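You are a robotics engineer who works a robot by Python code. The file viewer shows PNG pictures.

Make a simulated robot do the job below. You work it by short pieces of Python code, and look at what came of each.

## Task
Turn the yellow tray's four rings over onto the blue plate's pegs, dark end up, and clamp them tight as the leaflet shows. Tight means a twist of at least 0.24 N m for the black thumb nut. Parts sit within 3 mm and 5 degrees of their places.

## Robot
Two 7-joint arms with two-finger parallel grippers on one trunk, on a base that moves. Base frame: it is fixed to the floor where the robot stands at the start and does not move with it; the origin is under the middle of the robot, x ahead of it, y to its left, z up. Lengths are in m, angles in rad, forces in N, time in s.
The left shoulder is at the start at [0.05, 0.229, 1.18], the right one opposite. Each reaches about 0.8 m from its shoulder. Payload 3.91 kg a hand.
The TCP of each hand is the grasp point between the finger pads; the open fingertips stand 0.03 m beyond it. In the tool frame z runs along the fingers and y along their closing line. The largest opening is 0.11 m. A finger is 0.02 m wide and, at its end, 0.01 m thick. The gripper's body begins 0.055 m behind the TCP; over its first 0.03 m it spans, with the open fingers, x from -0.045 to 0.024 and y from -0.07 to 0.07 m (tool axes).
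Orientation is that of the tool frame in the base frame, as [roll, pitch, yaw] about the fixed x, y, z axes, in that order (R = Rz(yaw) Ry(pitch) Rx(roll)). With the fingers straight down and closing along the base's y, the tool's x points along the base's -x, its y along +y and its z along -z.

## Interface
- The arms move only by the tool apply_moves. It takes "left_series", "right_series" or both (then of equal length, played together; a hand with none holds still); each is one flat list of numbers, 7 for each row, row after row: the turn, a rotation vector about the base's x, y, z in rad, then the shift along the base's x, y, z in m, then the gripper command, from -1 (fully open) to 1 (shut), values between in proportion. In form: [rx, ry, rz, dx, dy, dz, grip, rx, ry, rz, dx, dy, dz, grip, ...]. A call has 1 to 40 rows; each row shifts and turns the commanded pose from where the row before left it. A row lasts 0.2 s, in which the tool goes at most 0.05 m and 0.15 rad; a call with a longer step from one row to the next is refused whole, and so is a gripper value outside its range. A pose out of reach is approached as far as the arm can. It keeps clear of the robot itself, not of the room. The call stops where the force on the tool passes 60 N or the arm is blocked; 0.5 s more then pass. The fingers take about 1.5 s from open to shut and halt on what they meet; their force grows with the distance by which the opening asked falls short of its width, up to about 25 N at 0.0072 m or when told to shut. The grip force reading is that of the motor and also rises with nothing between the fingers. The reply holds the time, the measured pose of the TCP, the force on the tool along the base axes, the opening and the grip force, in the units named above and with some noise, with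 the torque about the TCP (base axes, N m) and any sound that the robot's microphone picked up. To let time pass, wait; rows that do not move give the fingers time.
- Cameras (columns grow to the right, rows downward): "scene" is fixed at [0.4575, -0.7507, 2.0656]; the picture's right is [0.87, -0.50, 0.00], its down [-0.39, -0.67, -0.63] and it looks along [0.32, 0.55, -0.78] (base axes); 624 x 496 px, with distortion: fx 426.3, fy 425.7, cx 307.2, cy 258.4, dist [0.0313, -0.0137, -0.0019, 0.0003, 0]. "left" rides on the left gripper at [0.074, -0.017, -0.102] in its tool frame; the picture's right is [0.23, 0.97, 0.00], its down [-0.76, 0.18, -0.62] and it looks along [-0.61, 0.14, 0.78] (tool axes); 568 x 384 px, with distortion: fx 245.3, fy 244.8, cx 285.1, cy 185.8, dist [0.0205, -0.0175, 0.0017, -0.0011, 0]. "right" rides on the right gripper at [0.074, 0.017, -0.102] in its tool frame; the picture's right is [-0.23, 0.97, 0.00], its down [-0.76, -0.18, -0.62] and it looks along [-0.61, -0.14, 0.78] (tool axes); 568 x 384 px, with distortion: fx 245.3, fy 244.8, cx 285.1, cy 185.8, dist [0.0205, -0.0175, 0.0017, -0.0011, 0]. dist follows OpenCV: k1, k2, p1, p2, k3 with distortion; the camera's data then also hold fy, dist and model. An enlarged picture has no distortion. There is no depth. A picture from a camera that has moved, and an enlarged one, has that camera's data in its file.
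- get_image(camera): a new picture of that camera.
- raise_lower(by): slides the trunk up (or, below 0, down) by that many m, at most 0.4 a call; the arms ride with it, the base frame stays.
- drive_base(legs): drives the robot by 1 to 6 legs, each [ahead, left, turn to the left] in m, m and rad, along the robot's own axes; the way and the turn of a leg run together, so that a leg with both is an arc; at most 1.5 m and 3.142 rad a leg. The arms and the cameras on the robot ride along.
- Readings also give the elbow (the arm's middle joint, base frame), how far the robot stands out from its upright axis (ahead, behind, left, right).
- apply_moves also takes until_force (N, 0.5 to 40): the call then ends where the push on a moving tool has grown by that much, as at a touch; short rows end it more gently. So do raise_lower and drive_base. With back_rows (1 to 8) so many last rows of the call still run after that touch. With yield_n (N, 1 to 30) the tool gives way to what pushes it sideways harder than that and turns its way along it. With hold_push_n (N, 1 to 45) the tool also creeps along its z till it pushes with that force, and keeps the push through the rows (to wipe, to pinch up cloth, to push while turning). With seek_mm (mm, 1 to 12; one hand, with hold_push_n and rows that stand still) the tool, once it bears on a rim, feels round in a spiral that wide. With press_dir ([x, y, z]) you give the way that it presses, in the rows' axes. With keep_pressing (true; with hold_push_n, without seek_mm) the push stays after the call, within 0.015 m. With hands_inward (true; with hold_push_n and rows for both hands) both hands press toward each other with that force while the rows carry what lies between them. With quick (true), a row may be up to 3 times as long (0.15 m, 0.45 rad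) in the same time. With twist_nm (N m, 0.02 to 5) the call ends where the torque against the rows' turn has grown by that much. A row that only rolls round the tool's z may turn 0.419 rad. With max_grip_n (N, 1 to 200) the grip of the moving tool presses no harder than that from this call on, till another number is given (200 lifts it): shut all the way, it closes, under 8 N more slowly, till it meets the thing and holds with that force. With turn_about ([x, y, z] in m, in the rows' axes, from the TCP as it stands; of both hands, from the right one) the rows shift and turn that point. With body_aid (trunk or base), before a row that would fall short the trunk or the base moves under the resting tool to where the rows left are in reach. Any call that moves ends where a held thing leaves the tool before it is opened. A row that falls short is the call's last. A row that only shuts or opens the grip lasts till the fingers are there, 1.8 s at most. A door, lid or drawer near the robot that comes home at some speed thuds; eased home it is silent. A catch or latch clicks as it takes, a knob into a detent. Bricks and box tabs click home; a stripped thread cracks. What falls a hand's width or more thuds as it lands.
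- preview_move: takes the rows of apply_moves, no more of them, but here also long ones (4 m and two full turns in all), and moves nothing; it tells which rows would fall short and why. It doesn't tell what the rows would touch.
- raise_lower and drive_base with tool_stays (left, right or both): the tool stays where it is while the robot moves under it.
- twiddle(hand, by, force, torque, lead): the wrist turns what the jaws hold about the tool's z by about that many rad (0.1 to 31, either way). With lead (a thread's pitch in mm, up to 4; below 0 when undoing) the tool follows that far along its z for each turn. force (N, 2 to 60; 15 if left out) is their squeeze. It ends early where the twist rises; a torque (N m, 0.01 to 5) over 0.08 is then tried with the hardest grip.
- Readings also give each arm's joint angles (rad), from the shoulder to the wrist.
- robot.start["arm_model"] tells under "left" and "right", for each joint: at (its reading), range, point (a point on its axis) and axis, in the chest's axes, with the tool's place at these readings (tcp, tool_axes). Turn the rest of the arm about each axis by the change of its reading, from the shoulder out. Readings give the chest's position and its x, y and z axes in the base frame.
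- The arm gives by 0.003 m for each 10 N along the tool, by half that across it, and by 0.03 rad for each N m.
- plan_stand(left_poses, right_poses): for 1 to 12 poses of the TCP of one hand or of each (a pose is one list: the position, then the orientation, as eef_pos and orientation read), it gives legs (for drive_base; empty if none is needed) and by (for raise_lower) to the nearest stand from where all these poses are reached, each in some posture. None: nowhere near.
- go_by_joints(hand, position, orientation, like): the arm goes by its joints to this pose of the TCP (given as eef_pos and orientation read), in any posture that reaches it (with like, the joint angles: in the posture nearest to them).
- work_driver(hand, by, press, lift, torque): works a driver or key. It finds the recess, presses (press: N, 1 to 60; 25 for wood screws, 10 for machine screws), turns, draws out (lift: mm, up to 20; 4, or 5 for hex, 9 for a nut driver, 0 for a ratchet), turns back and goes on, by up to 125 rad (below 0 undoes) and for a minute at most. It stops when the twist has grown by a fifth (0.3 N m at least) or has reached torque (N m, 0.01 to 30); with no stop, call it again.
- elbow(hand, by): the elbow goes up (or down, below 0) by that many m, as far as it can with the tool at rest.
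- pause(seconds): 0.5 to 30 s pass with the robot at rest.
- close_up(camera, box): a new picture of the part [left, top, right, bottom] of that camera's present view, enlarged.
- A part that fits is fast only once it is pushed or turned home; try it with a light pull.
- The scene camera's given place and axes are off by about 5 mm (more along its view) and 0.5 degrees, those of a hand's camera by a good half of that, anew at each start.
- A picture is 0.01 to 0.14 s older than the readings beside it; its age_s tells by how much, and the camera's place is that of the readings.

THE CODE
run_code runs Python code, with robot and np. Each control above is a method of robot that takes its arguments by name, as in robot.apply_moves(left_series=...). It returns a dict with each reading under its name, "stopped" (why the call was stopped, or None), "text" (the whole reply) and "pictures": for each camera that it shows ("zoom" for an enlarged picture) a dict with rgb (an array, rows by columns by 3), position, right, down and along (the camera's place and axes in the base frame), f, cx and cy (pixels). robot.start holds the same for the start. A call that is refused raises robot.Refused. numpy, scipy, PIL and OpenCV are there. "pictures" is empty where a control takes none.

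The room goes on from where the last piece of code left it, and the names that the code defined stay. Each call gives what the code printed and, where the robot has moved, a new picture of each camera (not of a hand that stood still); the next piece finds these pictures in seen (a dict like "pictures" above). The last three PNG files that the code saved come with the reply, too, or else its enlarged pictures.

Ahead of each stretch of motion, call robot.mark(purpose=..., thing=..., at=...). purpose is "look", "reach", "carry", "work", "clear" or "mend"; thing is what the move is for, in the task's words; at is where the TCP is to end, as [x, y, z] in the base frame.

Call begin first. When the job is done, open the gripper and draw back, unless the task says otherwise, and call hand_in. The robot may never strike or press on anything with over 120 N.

Request:
begin()

```text
The code runs in /workdir/runs/start0.
time_s: 0.0
left_eef_pos: [0.2898, 0.2991, 1.1925]
left_orientation: [3.141, -0.001, -3.14]
left_contact_force: [0.1, 0.0, -0.3]
left_moment: [0.01, 0.0, 0.02]
left_opening: 0.1102
left_grip_force: 0.1
left_joint angles: [0.087, 2.154, 0.414, 2.166, -0.813, 1.607, -2.433]
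left_elbow: [0.054, 0.4834, 1.3577]
right_eef_pos: [0.347, 0.064, 1.1519]
right_orientation: [3.141, 0.0, -3.14]
right_contact_force: [0.1, -0.1, -0.7]
right_moment: [-0.03, 0.0, 0.0]
right_opening: 0.11
right_grip_force: 0.2
right_joint angles: [1.745, 0.028, -1.225, 1.632, -1.363, 1.904, -1.473]
right_elbow: [0.3557, -0.2183, 1.239]
trunk travel left (down, up): [-0.4, 0.103]
robot x, y, heading: [-0.001, 0.0048, -0.002]
stands out: [0.412, 0.295, 0.558, 0.295]
chest position: [0.0004, -0.0003, 1.1798]
chest axes: [[1.0, 0.0, 0.0], [0.0, 1.0, 0.0], [0.0, 0.0, 1.0]]
at 0 s; pictures: scene, right, left
```

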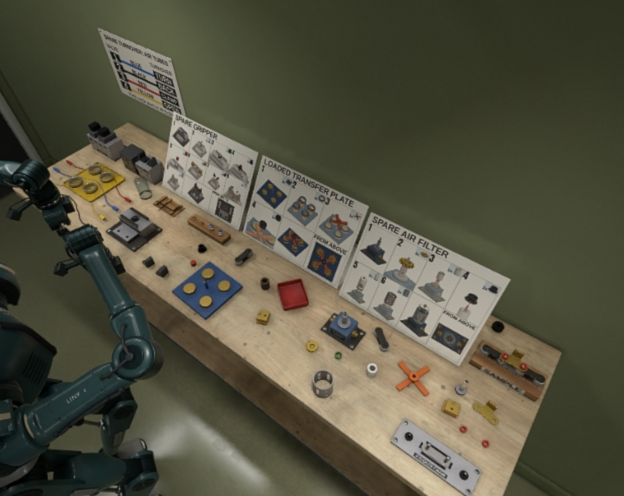

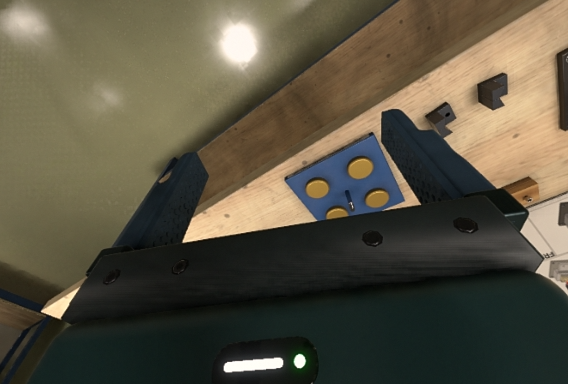

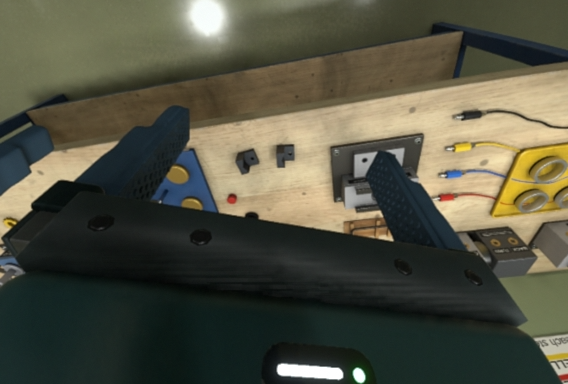

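```python
from PIL import Image
import json
print(robot.start.keys())
print(robot.start['arm_model'])
for k,v in robot.start['pictures'].items():
    print(k,{a:b for a,b in v.items() if a!='rgb'})
def cu(cam,box,name):
    r=robot.close_up(camera=cam,box=box)
    p=r['pictures']['zoom']
    Image.fromarray(p['rgb']).save(name+'.png')
    return p
z1=cu('scene',[235,150,375,290],'z1')
print({a:b for a,b in z1.items() if a!='rgb'}, z1['rgb'].shape)
z2=cu('scene',[50,140,150,220],'z2')
z3=cu('scene',[160,230,280,330],'z3')
```

```text
dict_keys(['stopped', 'text', 'time_s', 'left_eef_pos', 'left_orientation', 'left_contact_force', 'left_moment', 'left_opening', 'left_grip_force', 'left_joint angles', 'left_elbow', 'right_eef_pos', 'right_orientation', 'right_contact_force', 'right_moment', 'right_opening', 'right_grip_force', 'right_joint angles', 'right_elbow', 'trunk travel left (down, up)', 'robot x, y, heading', 'stands out', 'chest position', 'chest axes', 'pictures', 'arm_model'])
{'left': {'at': [0.08814, 2.15374, 0.41277, 2.16508, -0.81385, 1.60692, -2.43281], 'range': [[-1.15192, 2.96706], [-0.40143, 2.56563], [-2.56563, 2.56563], [0.03491, 2.51327], [-2.86234, 2.86234], [-2.00713, 2.00713], [-3.00197, 3.00197]], 'point': [[0.05, 0.1646, 0.0], [0.05, 0.229, 0.0], [0.0455, 0.3066, 0.051], [0.0526, 0.4834, 0.1783], [0.1346, 0.4323, 0.1955], [0.2893, 0.2996, 0.2028], [0.2893, 0.2996, 0.1478]], 'axis': [[0.0, -1.0, 0.0], [0.9961, 0.0, 0.088], [0.0484, -0.8349, -0.5483], [0.4669, 0.5042, -0.7265], [-0.7587, 0.6504, -0.0362], [0.6509, 0.7592, 0.0], [0.0, 0.0, 1.0]], 'slides': [False, False, False, False, False, False, False], 'tcp': [0.2894, 0.2996, 0.0128], 'tool_axes': [[-1.0, 0.0, 0.0], [0.0, 1.0, 0.0], [0.0, 0.0, -1.0]]}, 'right': {'at': [1.74585, 0.0288, -1.22592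, 1.63118, -1.3638, 1.90328, -1.47376], 'range': [[-1.15192, 2.96706], [-0.40143, 2.56563], [-2.56563, 2.56563], [0.03491, 2.51327], [-2.86234, 2.86234], [-2.00713, 2.00713], [-3.00197, 3.00197]], 'point': [[0.05, -0.1646, 0.0], [0.05, -0.229, 0.0], [0.1415, -0.2317, 0.0162], [0.3545, -0.2191, 0.0607], [0.3653, -0.1282, 0.096], [0.3466, 0.0637, 0.1625], [0.3466, 0.0637, 0.1075]], 'axis': [[0.0, -1.0, 0.0], [0.1742, 0.0, -0.9847], [0.9843, -0.0288, 0.1741], [-0.1735, -0.3379, 0.9251], [-0.0916, 0.9408, 0.3264], [-0.9953, -0.0969, 0.0001], [-0.0001, 0.0, -1.0]], 'slides': [False, False, False, False, False, False, False], 'tcp': [0.3466, 0.0637, -0.0275], 'tool_axes': [[-1.0, 0.0, 0.0001], [0.0, 1.0, 0.0], [-0.0001, 0.0, -1.0]]}}
scene {'position': array([ 0.4575, -0.7507,  2.0656]), 'right': array([ 0.8655, -0.501 ,  0.    ]), 'down': array([-0.3892, -0.6723, -0.6297]), 'along': array([ 0.3155,  0.545 , -0.7768]), 'f': 426.3, 'cx': 307.2, 'cy': 258.4, 'fy': 425.7, 'dist': array([ 0.0313, -0.0137, -0.0019,  0.0003,  0.    ]), 'model': 'radial', 'age_s': 0.094}
right {'position': array([0.2716, 0.0802, 1.2557]), 'right': array([2.275e-01, 9.737e-01, 1.000e-04]), 'down': array([ 0.7612, -0.1779,  0.6236]), 'along': array([ 0.6073, -0.1419, -0.7818]), 'f': 245.3, 'cx': 285.1, 'cy': 185.8, 'fy': 244.8, 'dist': array([ 0.0205, -0.0175,  0.0017, -0.0011,  0.    ]), 'model': 'radial', 'age_s': 0.039}
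left {'position': array([0.2177, 0.2826, 1.296 ]), 'right': array([-0.2281,  0.9736,  0.0014]), 'down': array([0.7617, 0.1775, 0.6231]), 'along': array([ 0.6064,  0.1432, -0.7821]), 'f': 245.3, 'cx': 285.1, 'cy': 185.8, 'fy': 244.8, 'dist': array([ 0.0205, -0.0175,  0.0017, -0.0011,  0.    ]), 'model': 'radial', 'age_s': 0.044}
{'position': array([ 0.4575, -0.7507,  2.0656]), 'right': array([ 0.8655, -0.501 ,  0.    ]), 'down': array([-0.3892, -0.6723, -0.6297]), 'along': array([ 0.3155,  0.545 , -0.7768]), 'f': 1514.9, 'cx': 319.8, 'cy': 384.2, 'age_s': 0.094} (497, 624, 3)
at 0 s; pictures: z1.png, z2.png, z3.png
```

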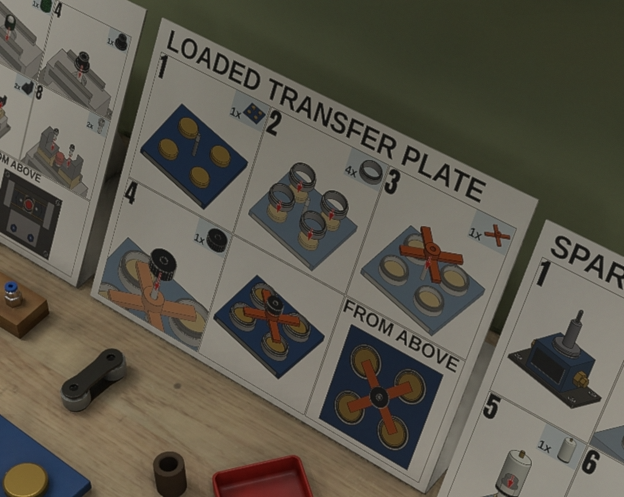

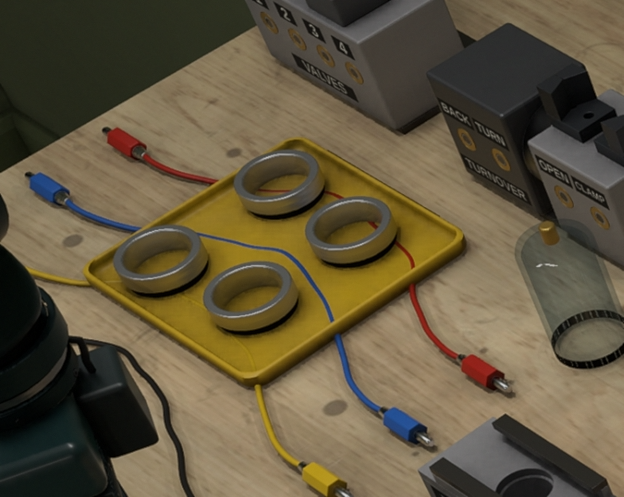

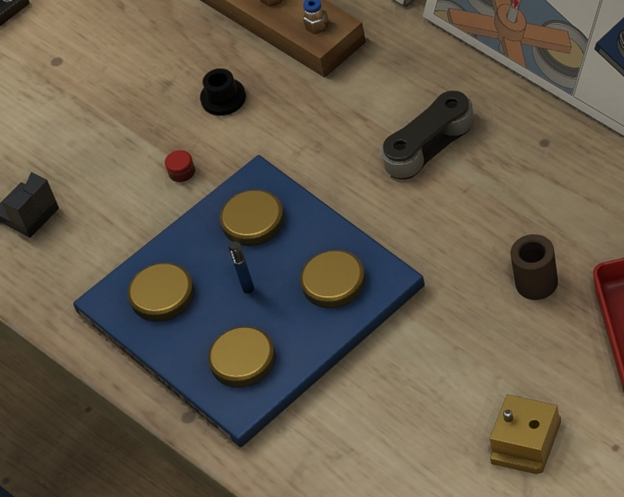

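```python
z4=cu('scene',[255,165,345,235],'z4')
z5=cu('scene',[240,210,335,285],'z5')
z6=cu('scene',[380,290,560,450],'z6')
```

```text
at 0 s; pictures: z4.png, z5.png, z6.png
```

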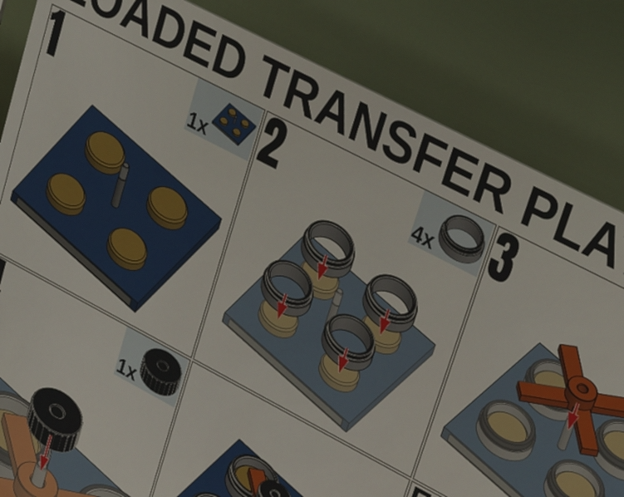

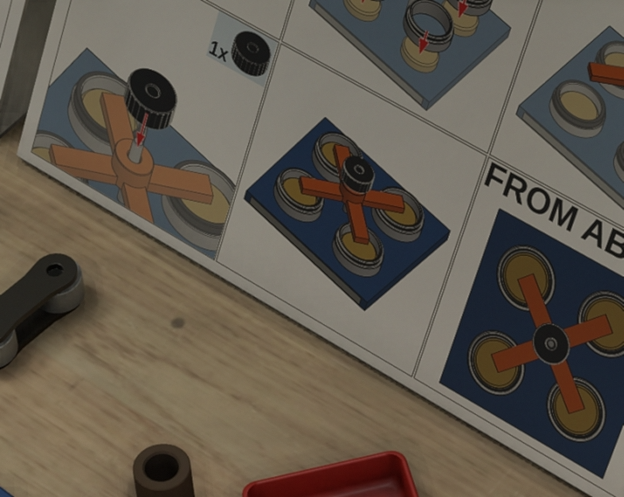

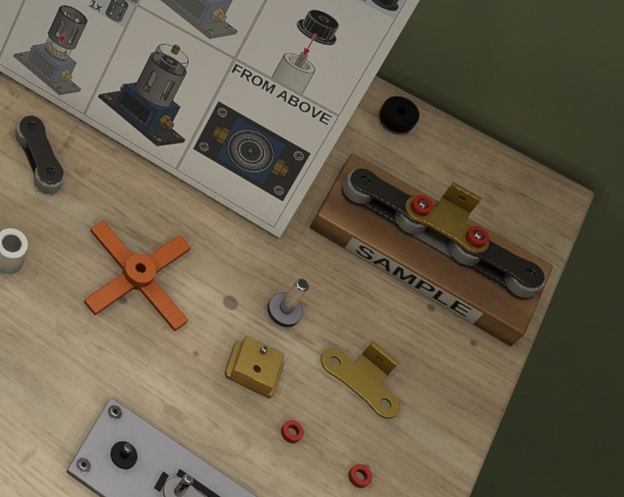

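```python
z7=cu('scene',[468,302,528,350],'z7')
z8=cu('scene',[383,355,443,403],'z8')
z9=cu('scene',[60,155,130,210],'z9')
```

```text
at 0 s; pictures: z7.png, z8.png, z9.png
```

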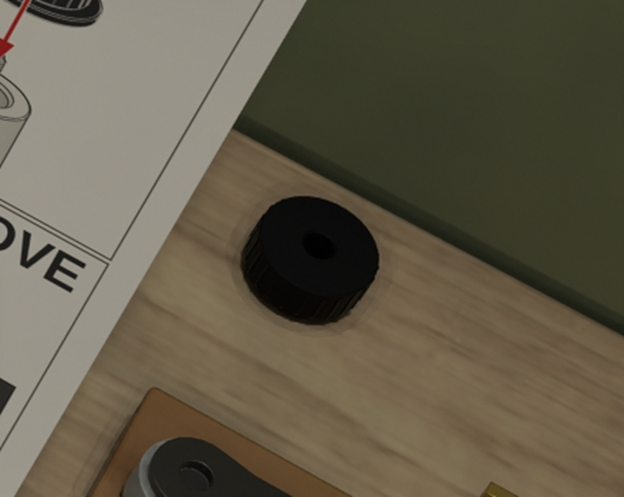

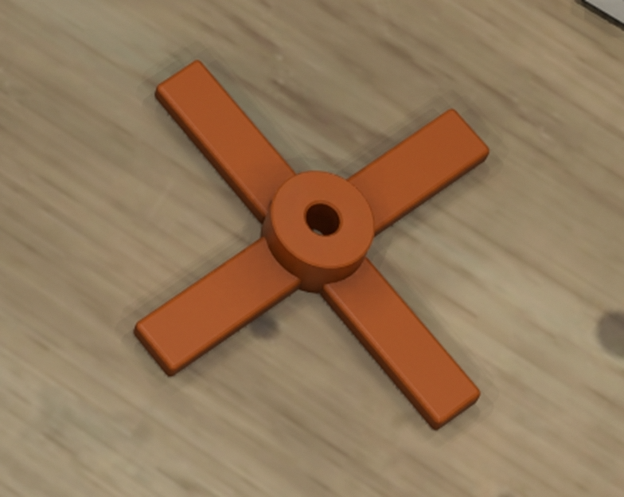

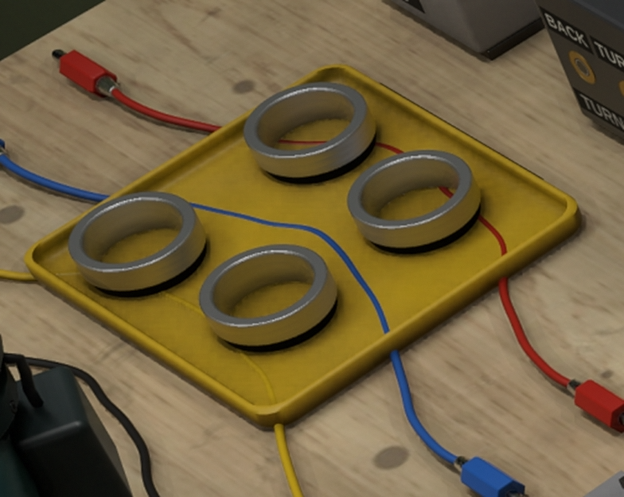

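```python
z10=cu('scene',[295,190,365,246],'z10')
z11=cu('scene',[296,232,356,290],'z11')
z12=cu('scene',[240,270,420,410],'z12')
```

```text
at 0 s; pictures: z10.png, z11.png, z12.png
```

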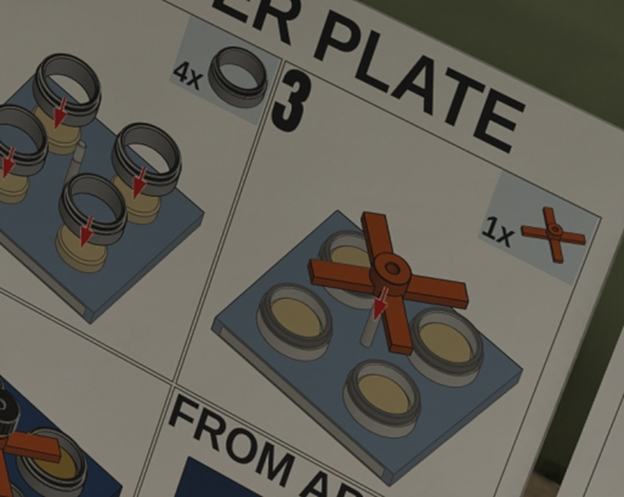

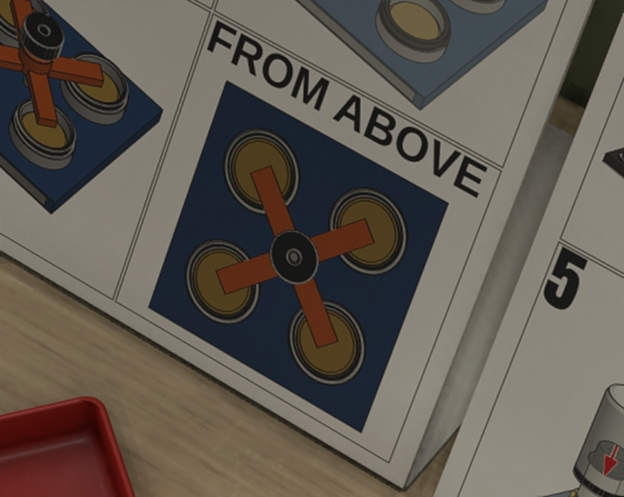

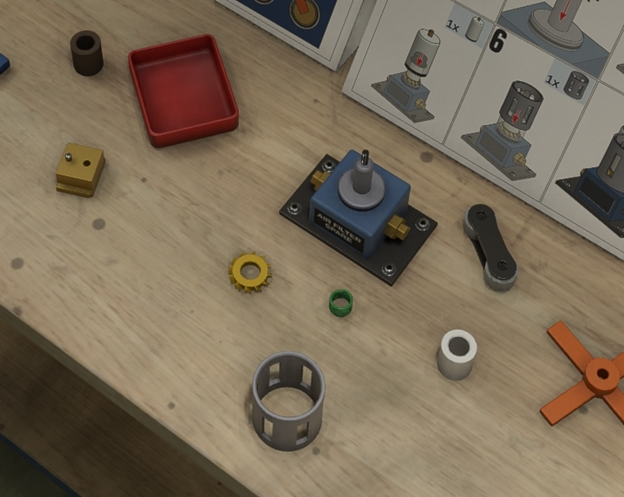

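```python
import cv2
from scipy.spatial.transform import Rotation as Rot
from scipy.optimize import least_squares
np.set_printoptions(precision=4,suppress=True,linewidth=150)
def ray(p,u,v):
    f=p['f']; fy=p.get('fy',f)
    if 'dist' in p and p['dist'] is not None:
        K=np.array([[f,0,p['cx']],[0,fy,p['cy']],[0,0,1.]])
        x,y=cv2.undistortPoints(np.array([[[u,v]]],float),K,np.array(p['dist'],float))[0,0]
    else:
        x=(u-p['cx'])/f; y=(v-p['cy'])/fy
    d=x*np.array(p['right'])+y*np.array(p['down'])+np.array(p['along'])
    return np.array(p['position'],float),d/np.linalg.norm(d)
def onz(p,u,v,z):
    o,d=ray(p,u,v); return o+d*(z-o[2])/d[2]
def proj(p,X):
    X=np.atleast_2d(np.array(X,float))-np.array(p['position'])
    c=np.stack([X@np.array(p['right']),X@np.array(p['down']),X@np.array(p['along'])],1)
    x=c[:,0]/c[:,2]; y=c[:,1]/c[:,2]
    if 'dist' in p and p['dist'] is not None:
        k1,k2,p1,p2,k3=p['dist']; r2=x*x+y*y
        s=1+k1*r2+k2*r2**2+k3*r2**3
        x,y=x*s+2*p1*x*y+p2*(r2+2*x*x), y*s+p1*(r2+2*y*y)+2*p2*x*y
    return np.stack([p['f']*x+p['cx'],p.get('fy',p['f'])*y+p['cy']],1)
def tri(*obs):
    A=np.zeros((3,3));b=np.zeros(3);rs=[]
    for p,u,v in obs:
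        o,d=ray(p,u,v);M=np.eye(3)-np.outer(d,d);A+=M;b+=M@o;rs.append((o,M))
    X=np.linalg.solve(A,b)
    return X,[float(np.linalg.norm(M@(X-o))) for o,M in rs]
zr=cu('right',[280,125,410,225],'zr')
zl=cu('left',[478,135,568,225],'zl')
zl2=cu('left',[140,135,260,230],'zl2')
```

```text
at 0 s; pictures: zr.png, zl.png, zl2.png
```

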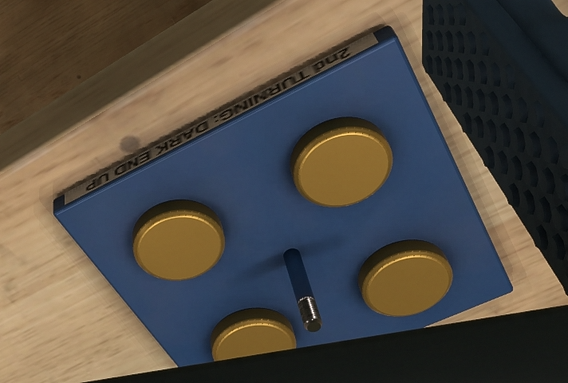

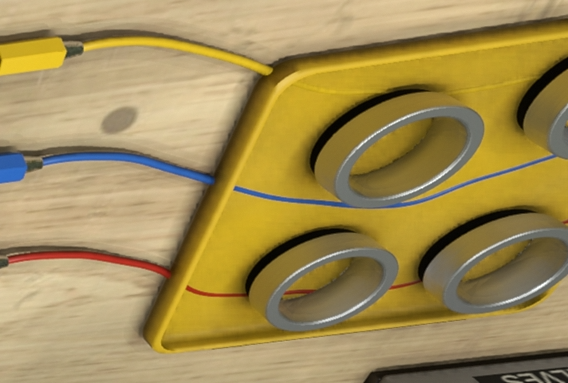

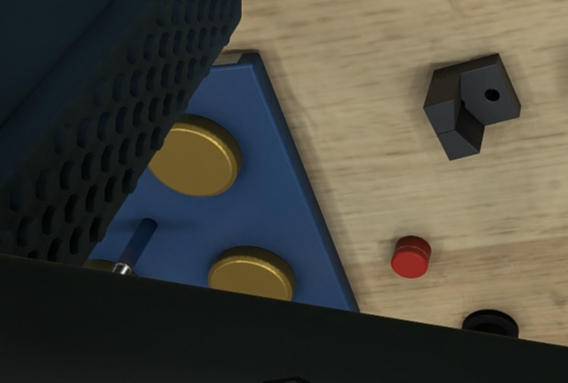

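```python
# pegs top centres: scene z3, right zr
pairs={'pegFL':((161,288),(342,166)),'pegFR':((242,352),(178,243)),'pegBL':((252,213),(406,282)),'stud':((235,245),(312,325)),'studbase':((248,288),(292,255)),
'cFL':((75,305),(396,39)),'cFR':((240,437),(54,212)),'cBL':((259,156),(513,292))}
for k,(a,b) in pairs.items(): print(k,tri((z3,*a),(zr,*b)))
print('knot',tri((z3,189,417),(zr,130,143)))
print('pegFL',tri((z3,161,288),(zr,342,166),(zl2,191,160)))
print('red',tri((z3,179,162),(zl2,410,262)))
print('ringA',tri((z9,269,286),(zl,410,156)))
print('ringB',tri((z9,414,188),(zl,332,289)))
print('ringC',tri((z9,310,120),(zl,512,269)))
print('knot',tri((z9,391,457),(zl,119,120)))
```

```text
pegFL (array([0.5297, 0.1485, 0.9097]), [0.002831234569281956, 0.002831234569282003])
pegFR (array([0.557 , 0.0717, 0.9107]), [0.0018027381044098372, 0.0018027381044096035])
pegBL (array([0.6051, 0.1755, 0.9117]), [0.0027860651237953766, 0.0027860651237955115])
stud (array([0.5805, 0.1229, 0.9537]), [0.002843172196714333, 0.0028431721967142423])
studbase (array([0.5806, 0.1234, 0.905 ]), [0.003177759424100655, 0.003177759424100526])
cFL (array([0.4767, 0.1742, 0.8986]), [0.004346739149393385, 0.004346739149393419])
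cFR (array([0.5326, 0.0175, 0.9019]), [0.0014049080640740129, 0.001404908064073855])
cBL (array([0.6295, 0.2279, 0.9047]), [0.004474984333963002, 0.004474984333962994])
knot (array([0.511 , 0.0582, 0.8878]), [0.002235169774758613, 0.0022351697747588035])
pegFL (array([0.5296, 0.1464, 0.9143]), [0.003980070929973422, 0.0033578863182482255, 0.003359623314880445])
red (array([0.58  , 0.25  , 0.9045]), [0.004276539229959225, 0.004276539229959195])
ringA (array([0.3592, 0.8154, 0.92  ]), [0.008854951101479255, 0.008854951101479097])
ringB (array([0.4314, 0.8467, 0.9219]), [0.00824131478785303, 0.008241314787853234])
ringC (array([0.4007, 0.9132, 0.9257]), [0.008120278586568922, 0.008120278586568924])
knot (array([0.3808, 0.7081, 0.894 ]), [0.007733764921453478, 0.007733764921453513])
at 0 s; pictures: none, as the robot has not moved
```

```python
S=robot.start['pictures']['scene']
ZT=0.89
for k,uv,z in [('edge1',(57,187),ZT),('edge2',(372,495),ZT),('edge3',(200,325),ZT),('backR',(561,351),ZT),('backL',(129,123),ZT),('leftfront',(48,167),ZT),('rightedge',(495,495),ZT),
  ('leaf2 L',(243,233),ZT),('leaf2 R',(335,287),ZT),('leaf3 L',(339,292),ZT),('leaf3 R',(461,365),ZT),('leaf1 L',(162,185),ZT),('leaf1 R',(240,229),ZT),('redtray',(293,295),ZT),('gripperjig',(135,230),ZT+.02),('bowl',(143,188),ZT+.02),('turnover',(143,165),ZT+.03),('valves',(104,142),ZT+.03),('sample',(510,368),ZT+.02)]:
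    print(k,onz(S,*uv,z))
print('nut',onz(z7,318,243,ZT+.014),'cross',onz(z8,322,218,ZT+.018))
for uv in [(137,230),(269,286),(414,188),(310,120)]: print('ring',onz(z9,*uv,0.912))
for uv in [(27,260),(268,418),(578,210),(336,66)]: print('tray',onz(z9,*uv,0.898))
for uv in [(75,305),(240,437),(424,281),(259,156)]: print('plate',onz(z3,*uv,0.902))
for uv in [(161,288),(242,352),(333,275),(252,213)]: print('peg',onz(z3,*uv,0.911))
def diam(p,pts,z):
    P=np.array([onz(p,*uv,z) for uv in pts]); 
    r=least_squares(lambda x:np.linalg.norm(P[:,:2]-x[:2],axis=1)-x[2],[*P[:,:2].mean(0),.02]); return r.x[:2],2*r.x[2]
print('ring od',diam(z9,[(199,298),(337,275),(280,245),(258,327)],0.912))
print('ring id',diam(z9,[(214,296),(323,277),(278,254),(260,318)],0.912))
print('peg',diam(z3,[(211,354),(273,350),(243,327),(241,378)],0.911))
print('nut',diam(z7,[(256,228),(379,258),(310,196),(325,294)],0.904))
print('hub',diam(z8,[(271,218),(374,222),(321,171),(323,268)],0.908))
print('hole',diam(z8,[(305,218),(340,218),(322,201),(322,235)],0.908))
for uv in [(177,76),(470,130),(458,411),(153,350)]: print('arm',onz(z8,*uv,0.896))
```

```text
edge1 [0.2421 0.9051 0.89  ]
edge2 [ 0.6989 -0.6484  0.89  ]
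edge3 [0.5077 0.0091 0.89  ]
backR [ 1.4125 -0.6163  0.89  ]
backL [0.6185 1.2091 0.89  ]
leftfront [0.2332 1.0554 0.89  ]
rightedge [ 0.9578 -0.7966  0.89  ]
leaf2 L [0.789  0.2995 0.89  ]
leaf2 R [ 0.9538 -0.0802  0.89  ]
leaf3 L [ 0.9544 -0.1041  0.89  ]
leaf3 R [ 1.1235 -0.5023  0.89  ]
leaf1 L [0.6134 0.7081 0.89  ]
leaf1 R [0.7878 0.3237 0.89  ]
redtray [ 0.8157 -0.0378  0.89  ]
gripperjig [0.4469 0.4924 0.91  ]
bowl [0.5395 0.7033 0.91  ]
turnover [0.5808 0.8309 0.92  ]
valves [0.4797 1.0695 0.92  ]
sample [ 1.2268 -0.5829  0.91  ]
nut [ 1.3069 -0.4642  0.904 ] cross [ 0.9741 -0.465   0.908 ]
ring [0.3172 0.8799 0.912 ]
ring [0.3603 0.8115 0.912 ]
ring [0.4326 0.8465 0.912 ]
ring [0.4027 0.9194 0.912 ]
tray [0.2681 0.9034 0.898 ]
tray [0.3394 0.7427 0.898 ]
tray [0.4937 0.8126 0.898 ]
tray [0.422  0.9743 0.898 ]
plate [0.4741 0.167  0.902 ]
plate [0.5315 0.0163 0.902 ]
plate [0.6836 0.0683 0.902 ]
plate [0.628  0.2247 0.902 ]
peg [0.528  0.1444 0.911 ]
peg [0.5558 0.0698 0.911 ]
peg [0.6312 0.0969 0.911 ]
peg [0.6038 0.1728 0.911 ]
ring od (array([0.3601, 0.8118]), np.float64(0.05676829556368602))
ring id (array([0.3602, 0.8117]), np.float64(0.044545100417223024))
peg (array([0.5557, 0.0696]), np.float64(0.03985708325338245))
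nut (array([ 1.3064, -0.4645]), np.float64(0.03472610139674739))
hub (array([ 0.974 , -0.4653]), np.float64(0.02833142674015347))
hole (array([ 0.9742, -0.465 ]), np.float64(0.009824861700588966))
arm [ 0.9708 -0.4078  0.896 ]
arm [ 1.0323 -0.4624  0.896 ]
arm [ 0.9763 -0.5237  0.896 ]
arm [ 0.9153 -0.4687  0.896 ]
at 0 s; pictures: none, as the robot has not moved
```

```python
z13=cu('scene',[420,230,624,400],'z13')
z14=cu('scene',[400,320,624,496],'z14')
z15=cu('scene',[0,270,290,496],'z15')
```

```text
at 0 s; pictures: z13.png, z14.png, z15.png
```

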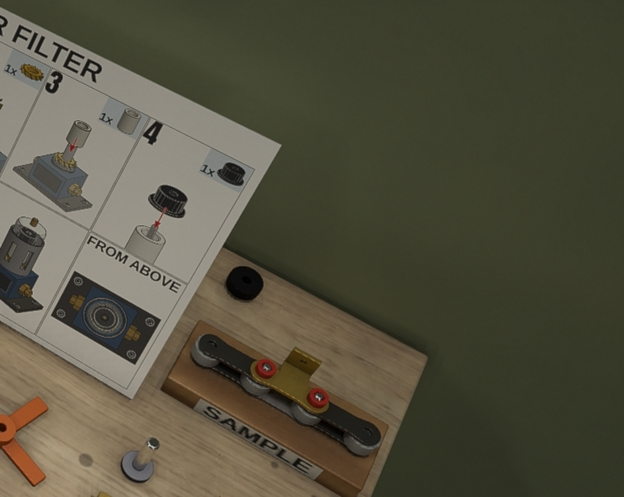

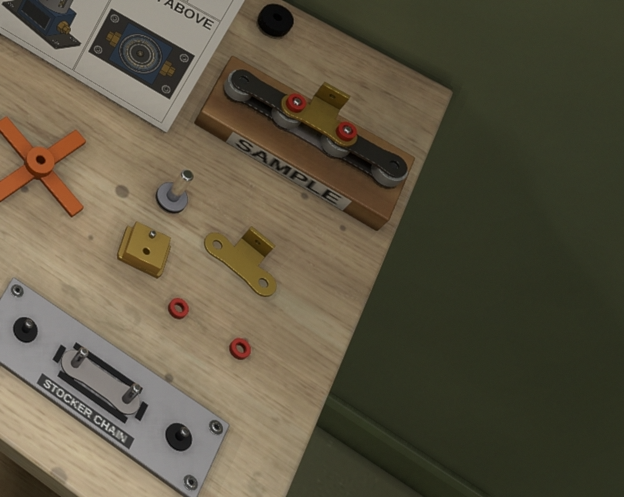

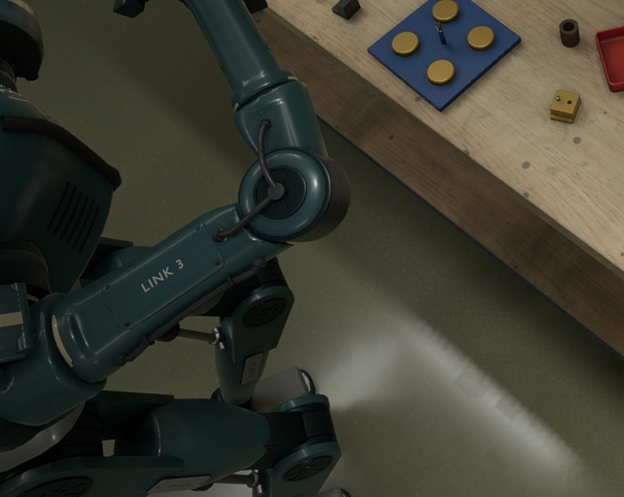

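```python
z16=cu('scene',[182,232,222,264],'z16')
z17=cu('scene',[430,250,520,345],'z17')
z18=cu('scene',[155,110,265,235],'z18')
```

```text
at 0 s; pictures: z16.png, z17.png, z18.png
```

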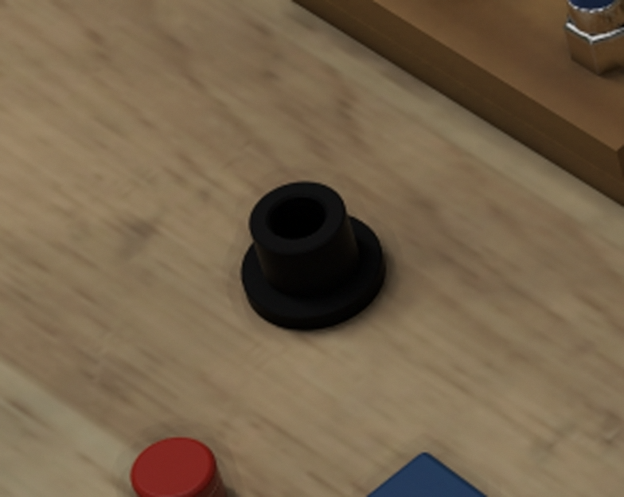

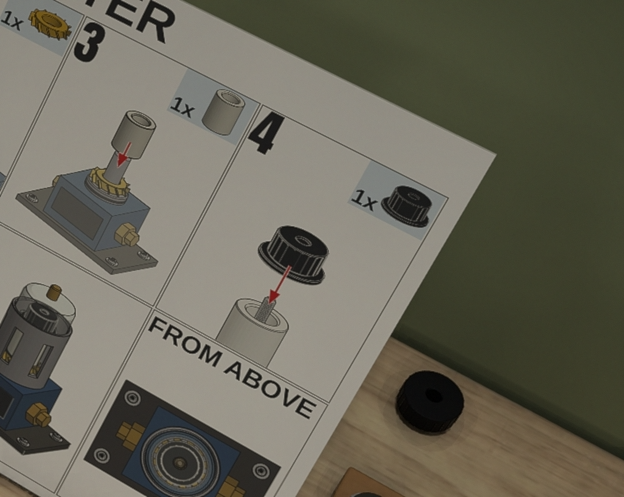

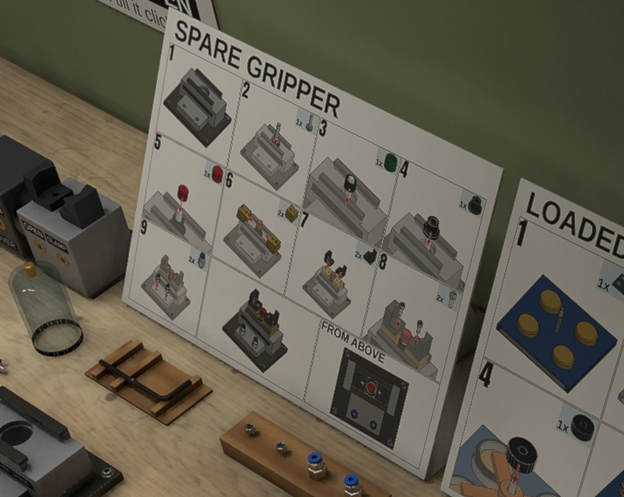

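```python
TH=np.radians(21.3)
U=np.array([np.cos(TH),np.sin(TH),0]);V=np.array([-np.sin(TH),np.cos(TH),0]);Z=np.array([0,0,1.])
RB=np.stack([U,V,Z],1)
def B(p): return RB.T@np.array(p,float)
def W(u,v=None,z=None):
    q=np.array(u,float) if v is None else np.array([u,v,z],float)
    return RB@q
for k,p,uv,z in [('front',z15,(275,12),ZT),('front',z15,(624,258),ZT),('front',z14,(0,437),ZT),('front',z14,(78,496),ZT),('front',z3,(0,322),ZT),('front',z3,(236,496),ZT),
 ('right',z14,(452,93),ZT),('right',z14,(287,496),ZT),('back',z7,(232,128),ZT),('back',z7,(624,338),ZT),('wallfloor',z14,(320,428),0),('wallfloor',z14,(440,496),0),
 ('shelf',z15,(320,125),0.2),('shelf',z15,(624,352),0.2),
 ('leaf3R',z13,(132,398),ZT),('leaf2R',z11,(406,492),ZT),('leaf2R back',z11,(456,434),ZT),('leaf1R',z18,(428,480),ZT),('leaf1L',z18,(122,302),ZT),
 ('sample',z13,(163,388),ZT),('sample',z13,(356,496),ZT),('sample',z13,(198,320),ZT+.02),('sample',z13,(388,424),ZT+.02),
 ('nut',z7,(318,243),ZT+.014),('cross',z8,(322,218),ZT+.018),('stud',z3,(248,288),0.902)]:
    print(k,B(onz(p,*uv,z)))
# leaflet 3 top right corner: same v as its foot
o,d=ray(z13,281,144);o=B(o);d=B(d); vv=B(onz(z13,132,398,ZT))[1]
for z in (1.1,1.15,1.2,1.25): print(z,o+d*(z-o[2])/d[2])
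o,d=ray(z18,503,168);o=B(o);d=B(d); vv=B(onz(z18,428,480,ZT))[1]; print('leaf1 top',o+d*(vv-o[1])/d[1])
o,d=ray(z18,170,8);o=B(o);d=B(d); vv=B(onz(z18,122,302,ZT))[1]; print('leaf1 top',o+d*(vv-o[1])/d[1])
for uv in [(137,230),(269,286),(414,188),(310,120)]: print('ring',B(onz(z9,*uv,0.912)))
for k,uv,z in [('gripperjig',(135,230),ZT+.02),('bowl',(143,188),ZT+.02),('turnover',(143,165),ZT+.03),('valves',(104,142),ZT+.03)]: print(k,B(onz(S,*uv,z)))
for k,p,uv,z in [('turnover fl',z2,(458,180),ZT),('turnover top',z2,(428,72),ZT+.07),('valves fr',z2,(400,133),ZT),('bowl',z2,(588,350),ZT),('jig',z2,(420,470),ZT+.04)]: print(k,B(onz(p,*uv,z)))
```

```text
front [0.4619 0.1637 0.89  ]
front [ 0.4986 -0.5273  0.89  ]
front [ 0.4968 -0.888   0.89  ]
front [ 0.4986 -0.9649  0.89  ]
front [0.4656 0.0206 0.89  ]
front [ 0.4736 -0.2007  0.89  ]
right [ 1.0867 -1.0907  0.89  ]
right [ 0.6115 -1.1062  0.89  ]
back [ 1.0821 -0.8705  0.89  ]
back [ 1.0859 -0.9923  0.89  ]
wallfloor [ 1.0816 -1.2909  0.    ]
wallfloor [ 1.1035 -1.4702  0.    ]
shelf [0.5073 0.4188 0.2   ]
shelf [ 0.556  -0.4508  0.2   ]
leaf3R [ 0.8568 -0.8732  0.89  ]
leaf2R [ 0.8556 -0.4324  0.89  ]
leaf2R back [ 0.8906 -0.4314  0.89  ]
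leaf1R [0.8429 0.0099 0.89  ]
leaf1L [0.8251 0.4314 0.89  ]
sample [ 0.8864 -0.8929  0.89  ]
sample [ 0.8984 -1.0856  0.89  ]
sample [ 0.9667 -0.8876  0.91  ]
sample [ 0.9759 -1.0804  0.91  ]
nut [ 1.049  -0.9073  0.904 ]
cross [ 0.7386 -0.787   0.908 ]
stud [ 0.5839 -0.0965  0.902 ]
1.1 [ 1.0596 -0.8663  1.1   ]
1.15 [ 1.0127 -0.8663  1.15  ]
1.2 [ 0.9658 -0.8663  1.2   ]
1.25 [ 0.9189 -0.8662  1.25  ]
leaf1 top [0.9822 0.0099 1.1641]
leaf1 top [0.9716 0.4314 1.1568]
ring [0.6152 0.7046 0.912 ]
ring [0.6305 0.6251 0.912 ]
ring [0.7106 0.6315 0.912 ]
ring [0.7092 0.7104 0.912 ]
gripperjig [0.5952 0.2964 0.91  ]
bowl [0.7581 0.4593 0.91  ]
turnover [0.8429 0.5632 0.92  ]
valves [0.8354 0.8222 0.92  ]
turnover fl [0.7934 0.6407 0.89  ]
turnover top [0.8117 0.6605 0.96  ]
valves fr [0.7993 0.7147 0.89  ]
bowl [0.7416 0.4333 0.89  ]
jig [0.5925 0.3828 0.93  ]
at 0 s; pictures: none, as the robot has not moved
```

```python
TH=np.radians(23.2)
U=np.array([np.cos(TH),np.sin(TH),0]);V=np.array([-np.sin(TH),np.cos(TH),0]);RB=np.stack([U,V,Z],1)
for k,p,uv,z in [('front',z15,(275,12),ZT),('front',z14,(0,437),ZT),('front',z3,(0,322),ZT),('right',z14,(452,93),ZT),('right',z14,(287,496),ZT),('back',z7,(624,338),ZT),
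 ('leaf3R',z13,(132,398),ZT),('nut',z7,(318,243),ZT+.014),('cross',z8,(322,218),ZT+.018),('stud',z3,(248,288),0.902)]:
    print(k,B(onz(p,*uv,z)))
rings0=[onz(z9,*uv,0.912) for uv in [(137,230),(269,286),(414,188),(310,120)]]
pegs0=[onz(z3,*uv,0.911) for uv in [(161,288),(242,352),(333,275),(252,213)]]
print([B(r) for r in rings0],[B(r) for r in pegs0])
print('knee',onz(z15,292,300,.45),onz(z15,335,430,.45),'foot',onz(z15,312,380,0.03))
AM=robot.start['arm_model']
def fk(h,q,full=False):
    m=AM[h];R=np.eye(3);t=np.zeros(3);pts=[];axs=[]
    for i in range(7):
        a=np.array(m['axis'][i]);a=a/np.linalg.norm(a);p=np.array(m['point'][i])
        pts.append(R@p+t);axs.append(R@a)
        Ri=Rot.from_rotvec(a*(q[i]-m['at'][i])).as_matrix()
        t=R@(p-Ri@p)+t;R=R@Ri
    P=R@np.array(m['tcp'])+t;Rt=R@np.array(m['tool_axes']).T
    return (P,Rt,np.array(pts),np.array(axs)) if full else (P,Rt)
def ik(h,P,R,q0,w=0.003):
    rg=np.array(AM[h]['range'])
    def f(q):
        p,r=fk(h,q)
        return np.r_[(p-P)*10,Rot.from_matrix(r@R.T).as_rotvec(),w*(q-q0)]
    s=least_squares(f,np.clip(q0,rg[:,0]+.06,rg[:,1]-.06),bounds=(rg[:,0]+.05,rg[:,1]-.05))
    return s.x,np.linalg.norm(s.fun[:6])
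def Rz(a): return Rot.from_euler('z',a).as_matrix()
RD=np.diag([-1.,1,-1])
def down(yaw): return Rz(yaw)@RD   # yaw 0: camera on the -x side, closing along y
def eul(R): return Rot.from_matrix(R).as_euler('xyz').tolist()
lp=[[*(r+[0,0,.018]),*eul(down(TH))] for r in rings0]
rp=[[*(r+[0,0,.03]),*eul(down(TH))] for r in pegs0]
print(robot.plan_stand(left_poses=lp,right_poses=rp))
for hd in (23.2,18,13):
  for v in (0.24,0.27,0.30,0.33):
    c=W(0.13,v,1.18);Rb=Rz(np.radians(hd))
    sl=c+Rb@[.05,.229,0];sr=c+Rb@[.05,-.229,0]
    print(hd,v,np.round([np.linalg.norm(r+[0,0,.208]-sl) for r in rings0],3),np.round([np.linalg.norm(r+[0,0,.22]-sr) for r in pegs0],3))
```

```text
front [0.4671 0.1483 0.89  ]
front [ 0.4671 -0.904   0.89  ]
front [0.466  0.0051 0.89  ]
right [ 1.05   -1.1261  0.89  ]
right [ 0.5745 -1.1259  0.89  ]
back [ 1.0524 -1.0278  0.89  ]
leaf3R [ 0.8274 -0.9011  0.89  ]
nut [ 1.0184 -0.9415  0.904 ]
cross [ 0.7121 -0.8111  0.908 ]
stud [ 0.5804 -0.1158  0.902 ]
[array([0.6382, 0.6838, 0.912 ]), array([0.6509, 0.6039, 0.912 ]), array([0.7311, 0.6076, 0.912 ]), array([0.7323, 0.6865, 0.912 ])] [array([ 0.5422, -0.0752,  0.911 ]), array([ 0.5383, -0.1548,  0.911 ]), array([ 0.6184, -0.1596,  0.911 ]), array([ 0.623, -0.079,  0.911])]
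knee [0.1916 0.0789 0.45  ] [ 0.1917 -0.1636  0.45  ] foot [0.1109 0.1072 0.03  ]
{'stopped': None, 'text': 'legs: [[0.075, 0.3, 0.0]]\nby: 0.0', 'legs': [[0.075, 0.3, 0.0]], 'by': 0.0, 'pictures': {}}
23.2 0.24 [0.51  0.493 0.571 0.597] [0.376 0.398 0.473 0.455]
23.2 0.27 [0.498 0.486 0.565 0.586] [0.384 0.411 0.485 0.462]
23.2 0.3 [0.487 0.481 0.56  0.577] [0.394 0.426 0.498 0.47 ]
23.2 0.33 [0.479 0.477 0.557 0.57 ] [0.406 0.443 0.512 0.481]
18 0.24 [0.494 0.475 0.553 0.58 ] [0.395 0.415 0.491 0.475]
18 0.27 [0.481 0.467 0.546 0.569] [0.402 0.428 0.502 0.481]
18 0.3 [0.47  0.461 0.541 0.559] [0.412 0.442 0.515 0.489]
18 0.33 [0.461 0.457 0.537 0.551] [0.423 0.458 0.529 0.499]
13 0.24 [0.48  0.46  0.537 0.565] [0.415 0.434 0.51  0.494]
13 0.27 [0.466 0.451 0.529 0.553] [0.421 0.445 0.52  0.5  ]
13 0.3 [0.455 0.444 0.523 0.543] [0.43  0.459 0.532 0.508]
13 0.33 [0.444 0.439 0.518 0.535] [0.441 0.474 0.546 0.517]
at 0 s; pictures: scene
```

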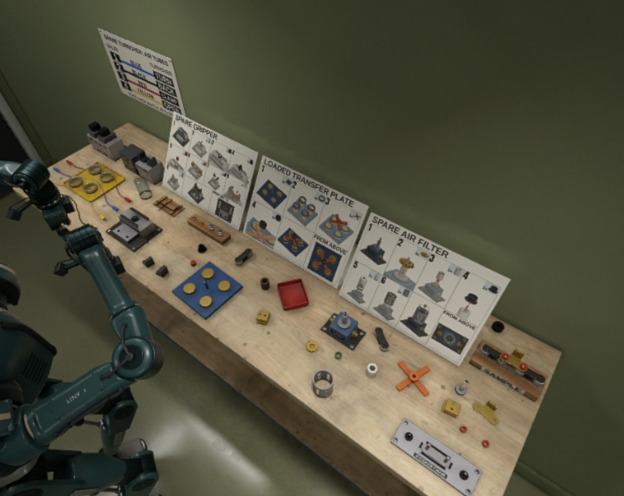

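```python
def leg(cur,tgt):
    d=Rz(-cur[2])@np.array([tgt[0]-cur[0],tgt[1]-cur[1],0]);th=tgt[2]-cur[2]
    w=Rz(-th/2)@d/np.sinc(th/2/np.pi)
    return [float(w[0]),float(w[1]),float(th)]
LOG=[]
def show(r,hands=('left','right')):
    global last
    last=r;LOG.append({k:v for k,v in r.items() if k!='pictures'})
    print('t',r.get('time_s'),'stopped',r.get('stopped'))
    for h in hands:
        if h+'_eef_pos' in r:
            print(h,'B',B(r[h+'_eef_pos']),'ori',r[h+'_orientation'],'F',r[h+'_contact_force'],'M',r[h+'_moment'],'open',r[h+'_opening'],'gf',r[h+'_grip_force'],'\n   q',r[h+'_joint angles'],'elbow',B(r[h+'_elbow']))
t=W(0.14,0.29,0)
L=leg([0,0,0],[t[0],t[1],np.radians(20)]);print(L,t)
robot.mark(purpose='reach',thing='ring in the yellow tray',at=(rings0[1]+[0,0,.018]).tolist())
r=robot.drive_base(legs=[L]);print(r['text']);show(r)
```

```text
[0.0704363521363015, 0.315908416054313, 0.3490658503988659] [0.0144 0.3217 0.    ]
time_s: 3.4
left_eef_pos: [0.1828, 0.7043, 1.1927]
left_orientation: [3.141, -0.001, -2.792]
left_contact_force: [0.2, 0.6, -0.6]
left_moment: [0.0, 0.0, 0.02]
left_opening: 0.1102
left_grip_force: 0.0
left_joint angles: [0.089, 2.154, 0.414, 2.164, -0.813, 1.607, -2.433]
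left_elbow: [-0.1045, 0.7992, 1.3605]
right_eef_pos: [0.3168, 0.5021, 1.1523]
right_orientation: [3.141, 0.001, -2.795]
right_contact_force: [-0.7, -0.4, -0.4]
right_moment: [-0.03, 0.01, 0.01]
right_opening: 0.11
right_grip_force: 0.0
right_joint angles: [1.745, 0.028, -1.225, 1.63, -1.363, 1.904, -1.473]
right_elbow: [0.4223, 0.239, 1.2392]
trunk travel left (down, up): [-0.4, 0.103]
robot x, y, heading: [0.0159, 0.3248, 0.347]
stands out: [0.412, 0.295, 0.558, 0.295]
chest position: [0.0126, 0.3235, 1.1799]
chest axes: [[0.94, 0.3412, 0.0001], [-0.3412, 0.94, 0.0005], [0.0001, -0.0005, 1.0]]
t 3.4 stopped None
left B [0.4455 0.5753 1.1927] ori [3.141, -0.001, -2.792] F [0.2, 0.6, -0.6] M [0.0, 0.0, 0.02] open 0.1102 gf 0.0 
   q [0.089, 2.154, 0.414, 2.164, -0.813, 1.607, -2.433] elbow [0.2188 0.7757 1.3605]
right B [0.489  0.3367 1.1523] ori [3.141, 0.001, -2.795] F [-0.7, -0.4, -0.4] M [-0.03, 0.01, 0.01] open 0.11 gf 0.0 
   q [1.745, 0.028, -1.225, 1.63, -1.363, 1.904, -1.473] elbow [0.4823 0.0533 1.2392]
at 3 s; pictures: scene, right, left
```

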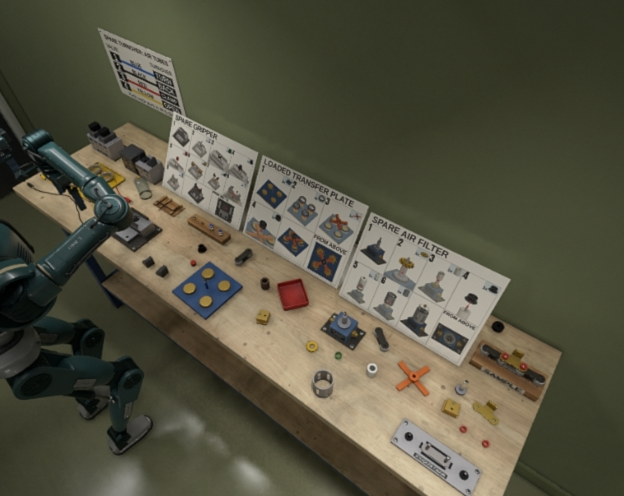

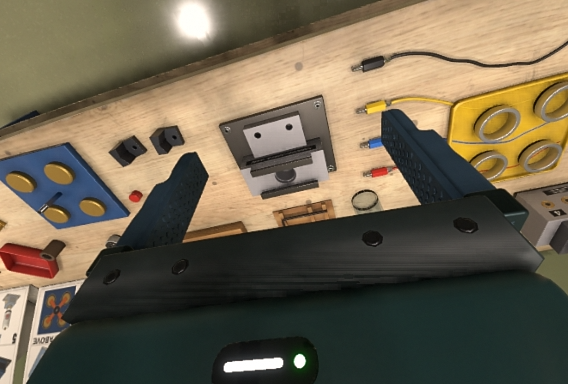

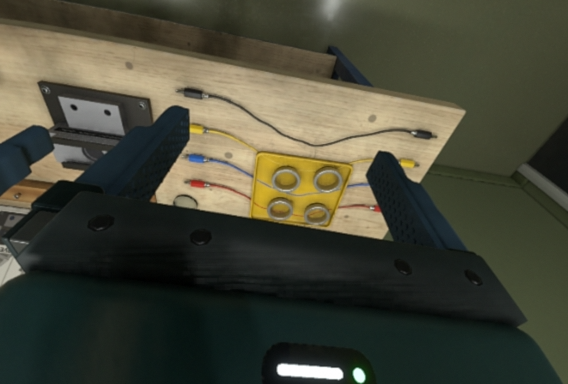

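```python
a1=cu('left',[245,148,357,230],'a1')
a2=cu('right',[445,70,568,185],'a2')
a3=cu('right',[0,138,132,230],'a3')
```

```text
at 3 s; pictures: a1.png, a2.png, a3.png
```

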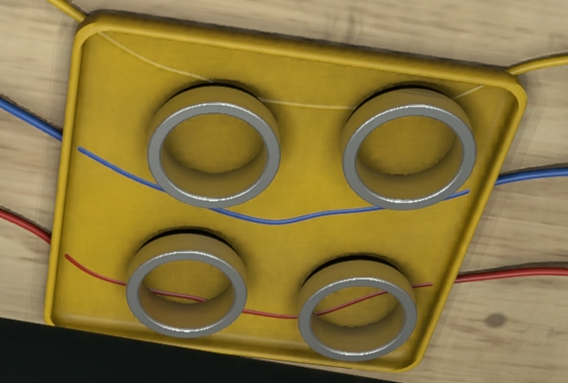

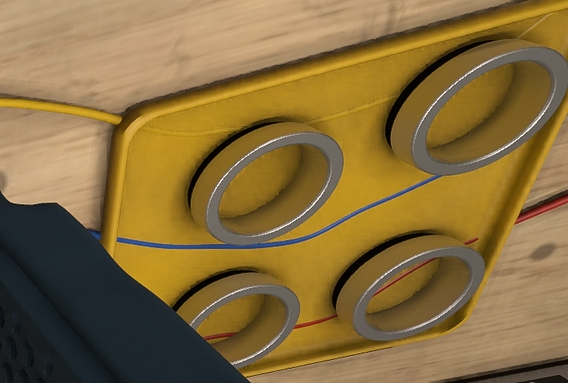

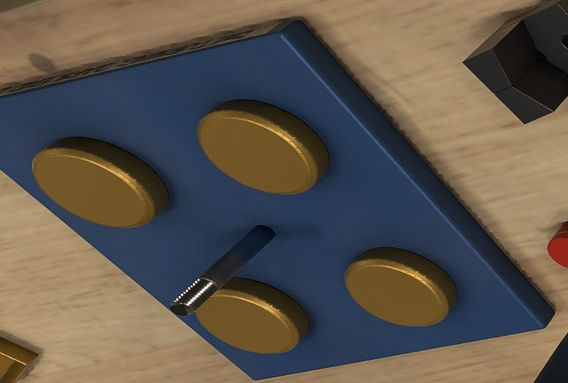

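```python
from scipy.ndimage import map_coordinates, gaussian_filter
from scipy.spatial import ConvexHull
def circ(c,r,n=72,R=None):
    a=np.linspace(0,2*np.pi,n,endpoint=False);P=np.stack([r*np.cos(a),r*np.sin(a),0*a],1)
    if R is not None: P=P@R.T
    return P+np.array(c)
def corr(p,d):
    q=dict(p);M=np.stack([p['right'],p['down'],p['along']],1)
    u_,s_,vt=np.linalg.svd(M);M=u_@vt
    M2=M@Rot.from_rotvec(d[3:6]).as_matrix()
    q['position']=np.array(p['position'])+M@d[:3];q['right'],q['down'],q['along']=M2.T
    return q
def hull(uv):
    h=ConvexHull(uv);return h
def sdist(uv,pts):
    e=ConvexHull(uv).equations
    return (pts@e[:,:2].T+e[:,2]).max(1)
def resample(uv,n):
    P=uv[ConvexHull(uv).vertices];P=np.vstack([P,P[:1]]);s=np.r_[0,np.cumsum(np.linalg.norm(np.diff(P,axis=0),axis=1))]
    t=np.linspace(0,s[-1],n,endpoint=False);Q=np.stack([np.interp(t,s,P[:,0]),np.interp(t,s,P[:,1])],1)
    T=np.roll(Q,-1,0)-np.roll(Q,1,0);N=np.stack([T[:,1],-T[:,0]],1);N/=np.linalg.norm(N,axis=1)[:,None]
    if ((Q-Q.mean(0))*N).sum()<0:N=-N
    return Q,N
def edges(F,uv,sign,rng=6,n=48,minq=0.35):
    # sign +1: F falls going outward
    Q,N=resample(uv,n);s=np.arange(-rng,rng+.01,.25);out=[];st=[]
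    for q,m in zip(Q,N):
        P=q+s[:,None]*m
        if P.min()<1 or P[:,0].max()>F.shape[1]-2 or P[:,1].max()>F.shape[0]-2: continue
        v=map_coordinates(F,[P[:,1],P[:,0]],order=3,prefilter=False);g=-sign*np.gradient(v);i=g.argmax()
        if i<2 or i>len(s)-3: continue
        w=np.clip(g-0.6*g[i],0,None)*(abs(s-s[i])<2.5)
        if w.sum()<=0: continue
        out.append(q+m*(w*s).sum()/w.sum());st.append(g[i])
    out=np.array(out);st=np.array(st)
    return out[st>minq*np.percentile(st,75)] if len(out) else np.zeros((0,2))
def f_grey(p):
    I=gaussian_filter(p['rgb'].astype(float),(.7,.7,0));return I[...,2]/(I[...,0]+I[...,1]+10)*2
def f_yel(p):
    I=gaussian_filter(p['rgb'].astype(float),(.7,.7,0));return (I[...,0]-I[...,2])/(I[...,0]+I[...,2]+20)
def overlay(p,curves=(),pts=(),name='ov',sc=2):
    I=cv2.resize(p['rgb'],None,fx=sc,fy=sc,interpolation=cv2.INTER_CUBIC).copy()
    for c in curves: cv2.polylines(I,[np.round(((c+.5)*sc-.5)*16).astype(np.int32)],True,(0,255,0),1,cv2.LINE_AA,4)
    for P in pts:
        for q in P: cv2.circle(I,tuple(np.round((q+.5)*sc-.5).astype(int).tolist()),1,(255,0,255),-1)
    if name: Image.fromarray(I).save(name+'.png')
    return I
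def shift_to(uv,c): return uv-(uv.max(0)+uv.min(0))/2+np.array(c)
OBS=[]  # (cam, picture, shape key, points)
def track(p,F,uv,sign,rng=5,it=3,n=48):
    for k in range(it):
        E=edges(F,uv,sign,rng if k==0 else 4,n)
        if len(E)<8: return E
        c=uv.mean(0)
        s=least_squares(lambda x:sdist((uv-c)*(1+x[2])+c+x[:2],E),[0,0,0],loss='soft_l1',f_scale=.7,diff_step=None)
        uv=(uv-c)*(1+s.x[2])+c+s.x[:2]
    return E[abs(sdist(uv,E))<2.0]
views=[('left',a1,{1:(214,155),0:(409,157),2:(186,293),3:(358,319)}),('right',a2,{1:(275,187),0:(491,110),3:(419,294)}),('left',zl,{1:(410,156),2:(332,289)}),('scene',z9,{0:(137,230),1:(269,286),2:(414,188),3:(310,120)})]
ims=[]
for cam,p,d in views:
    F=f_grey(p);ps=[]
    for i,c in d.items():
        C=onz(p,*c,0.915)
        for key,r_,sg in (('ro',.0275,1),('ri',.0222,-1)):
            E=track(p,F,proj(p,circ(C,r_)),sg);ps.append(E);OBS.append((cam,p,(key,i),E))
    ims.append(overlay(p,pts=ps,name=None,sc=1)[:383,:568])
Image.fromarray(np.vstack([np.hstack(ims[:2]),np.hstack(ims[2:])])).save('ov1.png')
def pegshape(c,r=.0205,h=.010,ch=.002): 
    c=np.array(c);return np.vstack([circ(c,r-ch),circ(c-[0,0,ch],r),circ(c-[0,0,h],r)])
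views=[('right',zr,{0:(342,166),1:(178,243),3:(406,282)}),('right',a3,{0:(256,151),1:(95,187),3:(397,292)}),('scene',z3,{0:(161,288),1:(242,352),2:(333,275),3:(252,213)}),('left',zl2,{0:(191,160)})]
ims=[]
for cam,p,d in views:
    F=f_yel(p);ps=[]
    for i,c in d.items():
        C=onz(p,*c,0.911)
        E=track(p,F,proj(p,pegshape(C)),1);ps.append(E)
        if cam!='left':OBS.append((cam,p,('peg',i),E))
    ims.append(overlay(p,pts=ps,name=None,sc=1)[:383,:568])
Image.fromarray(np.vstack([np.hstack(ims[:2]),np.hstack(ims[2:])])).save('ov2.png')
```

```text
at 3 s; pictures: ov1.png, ov2.png
```

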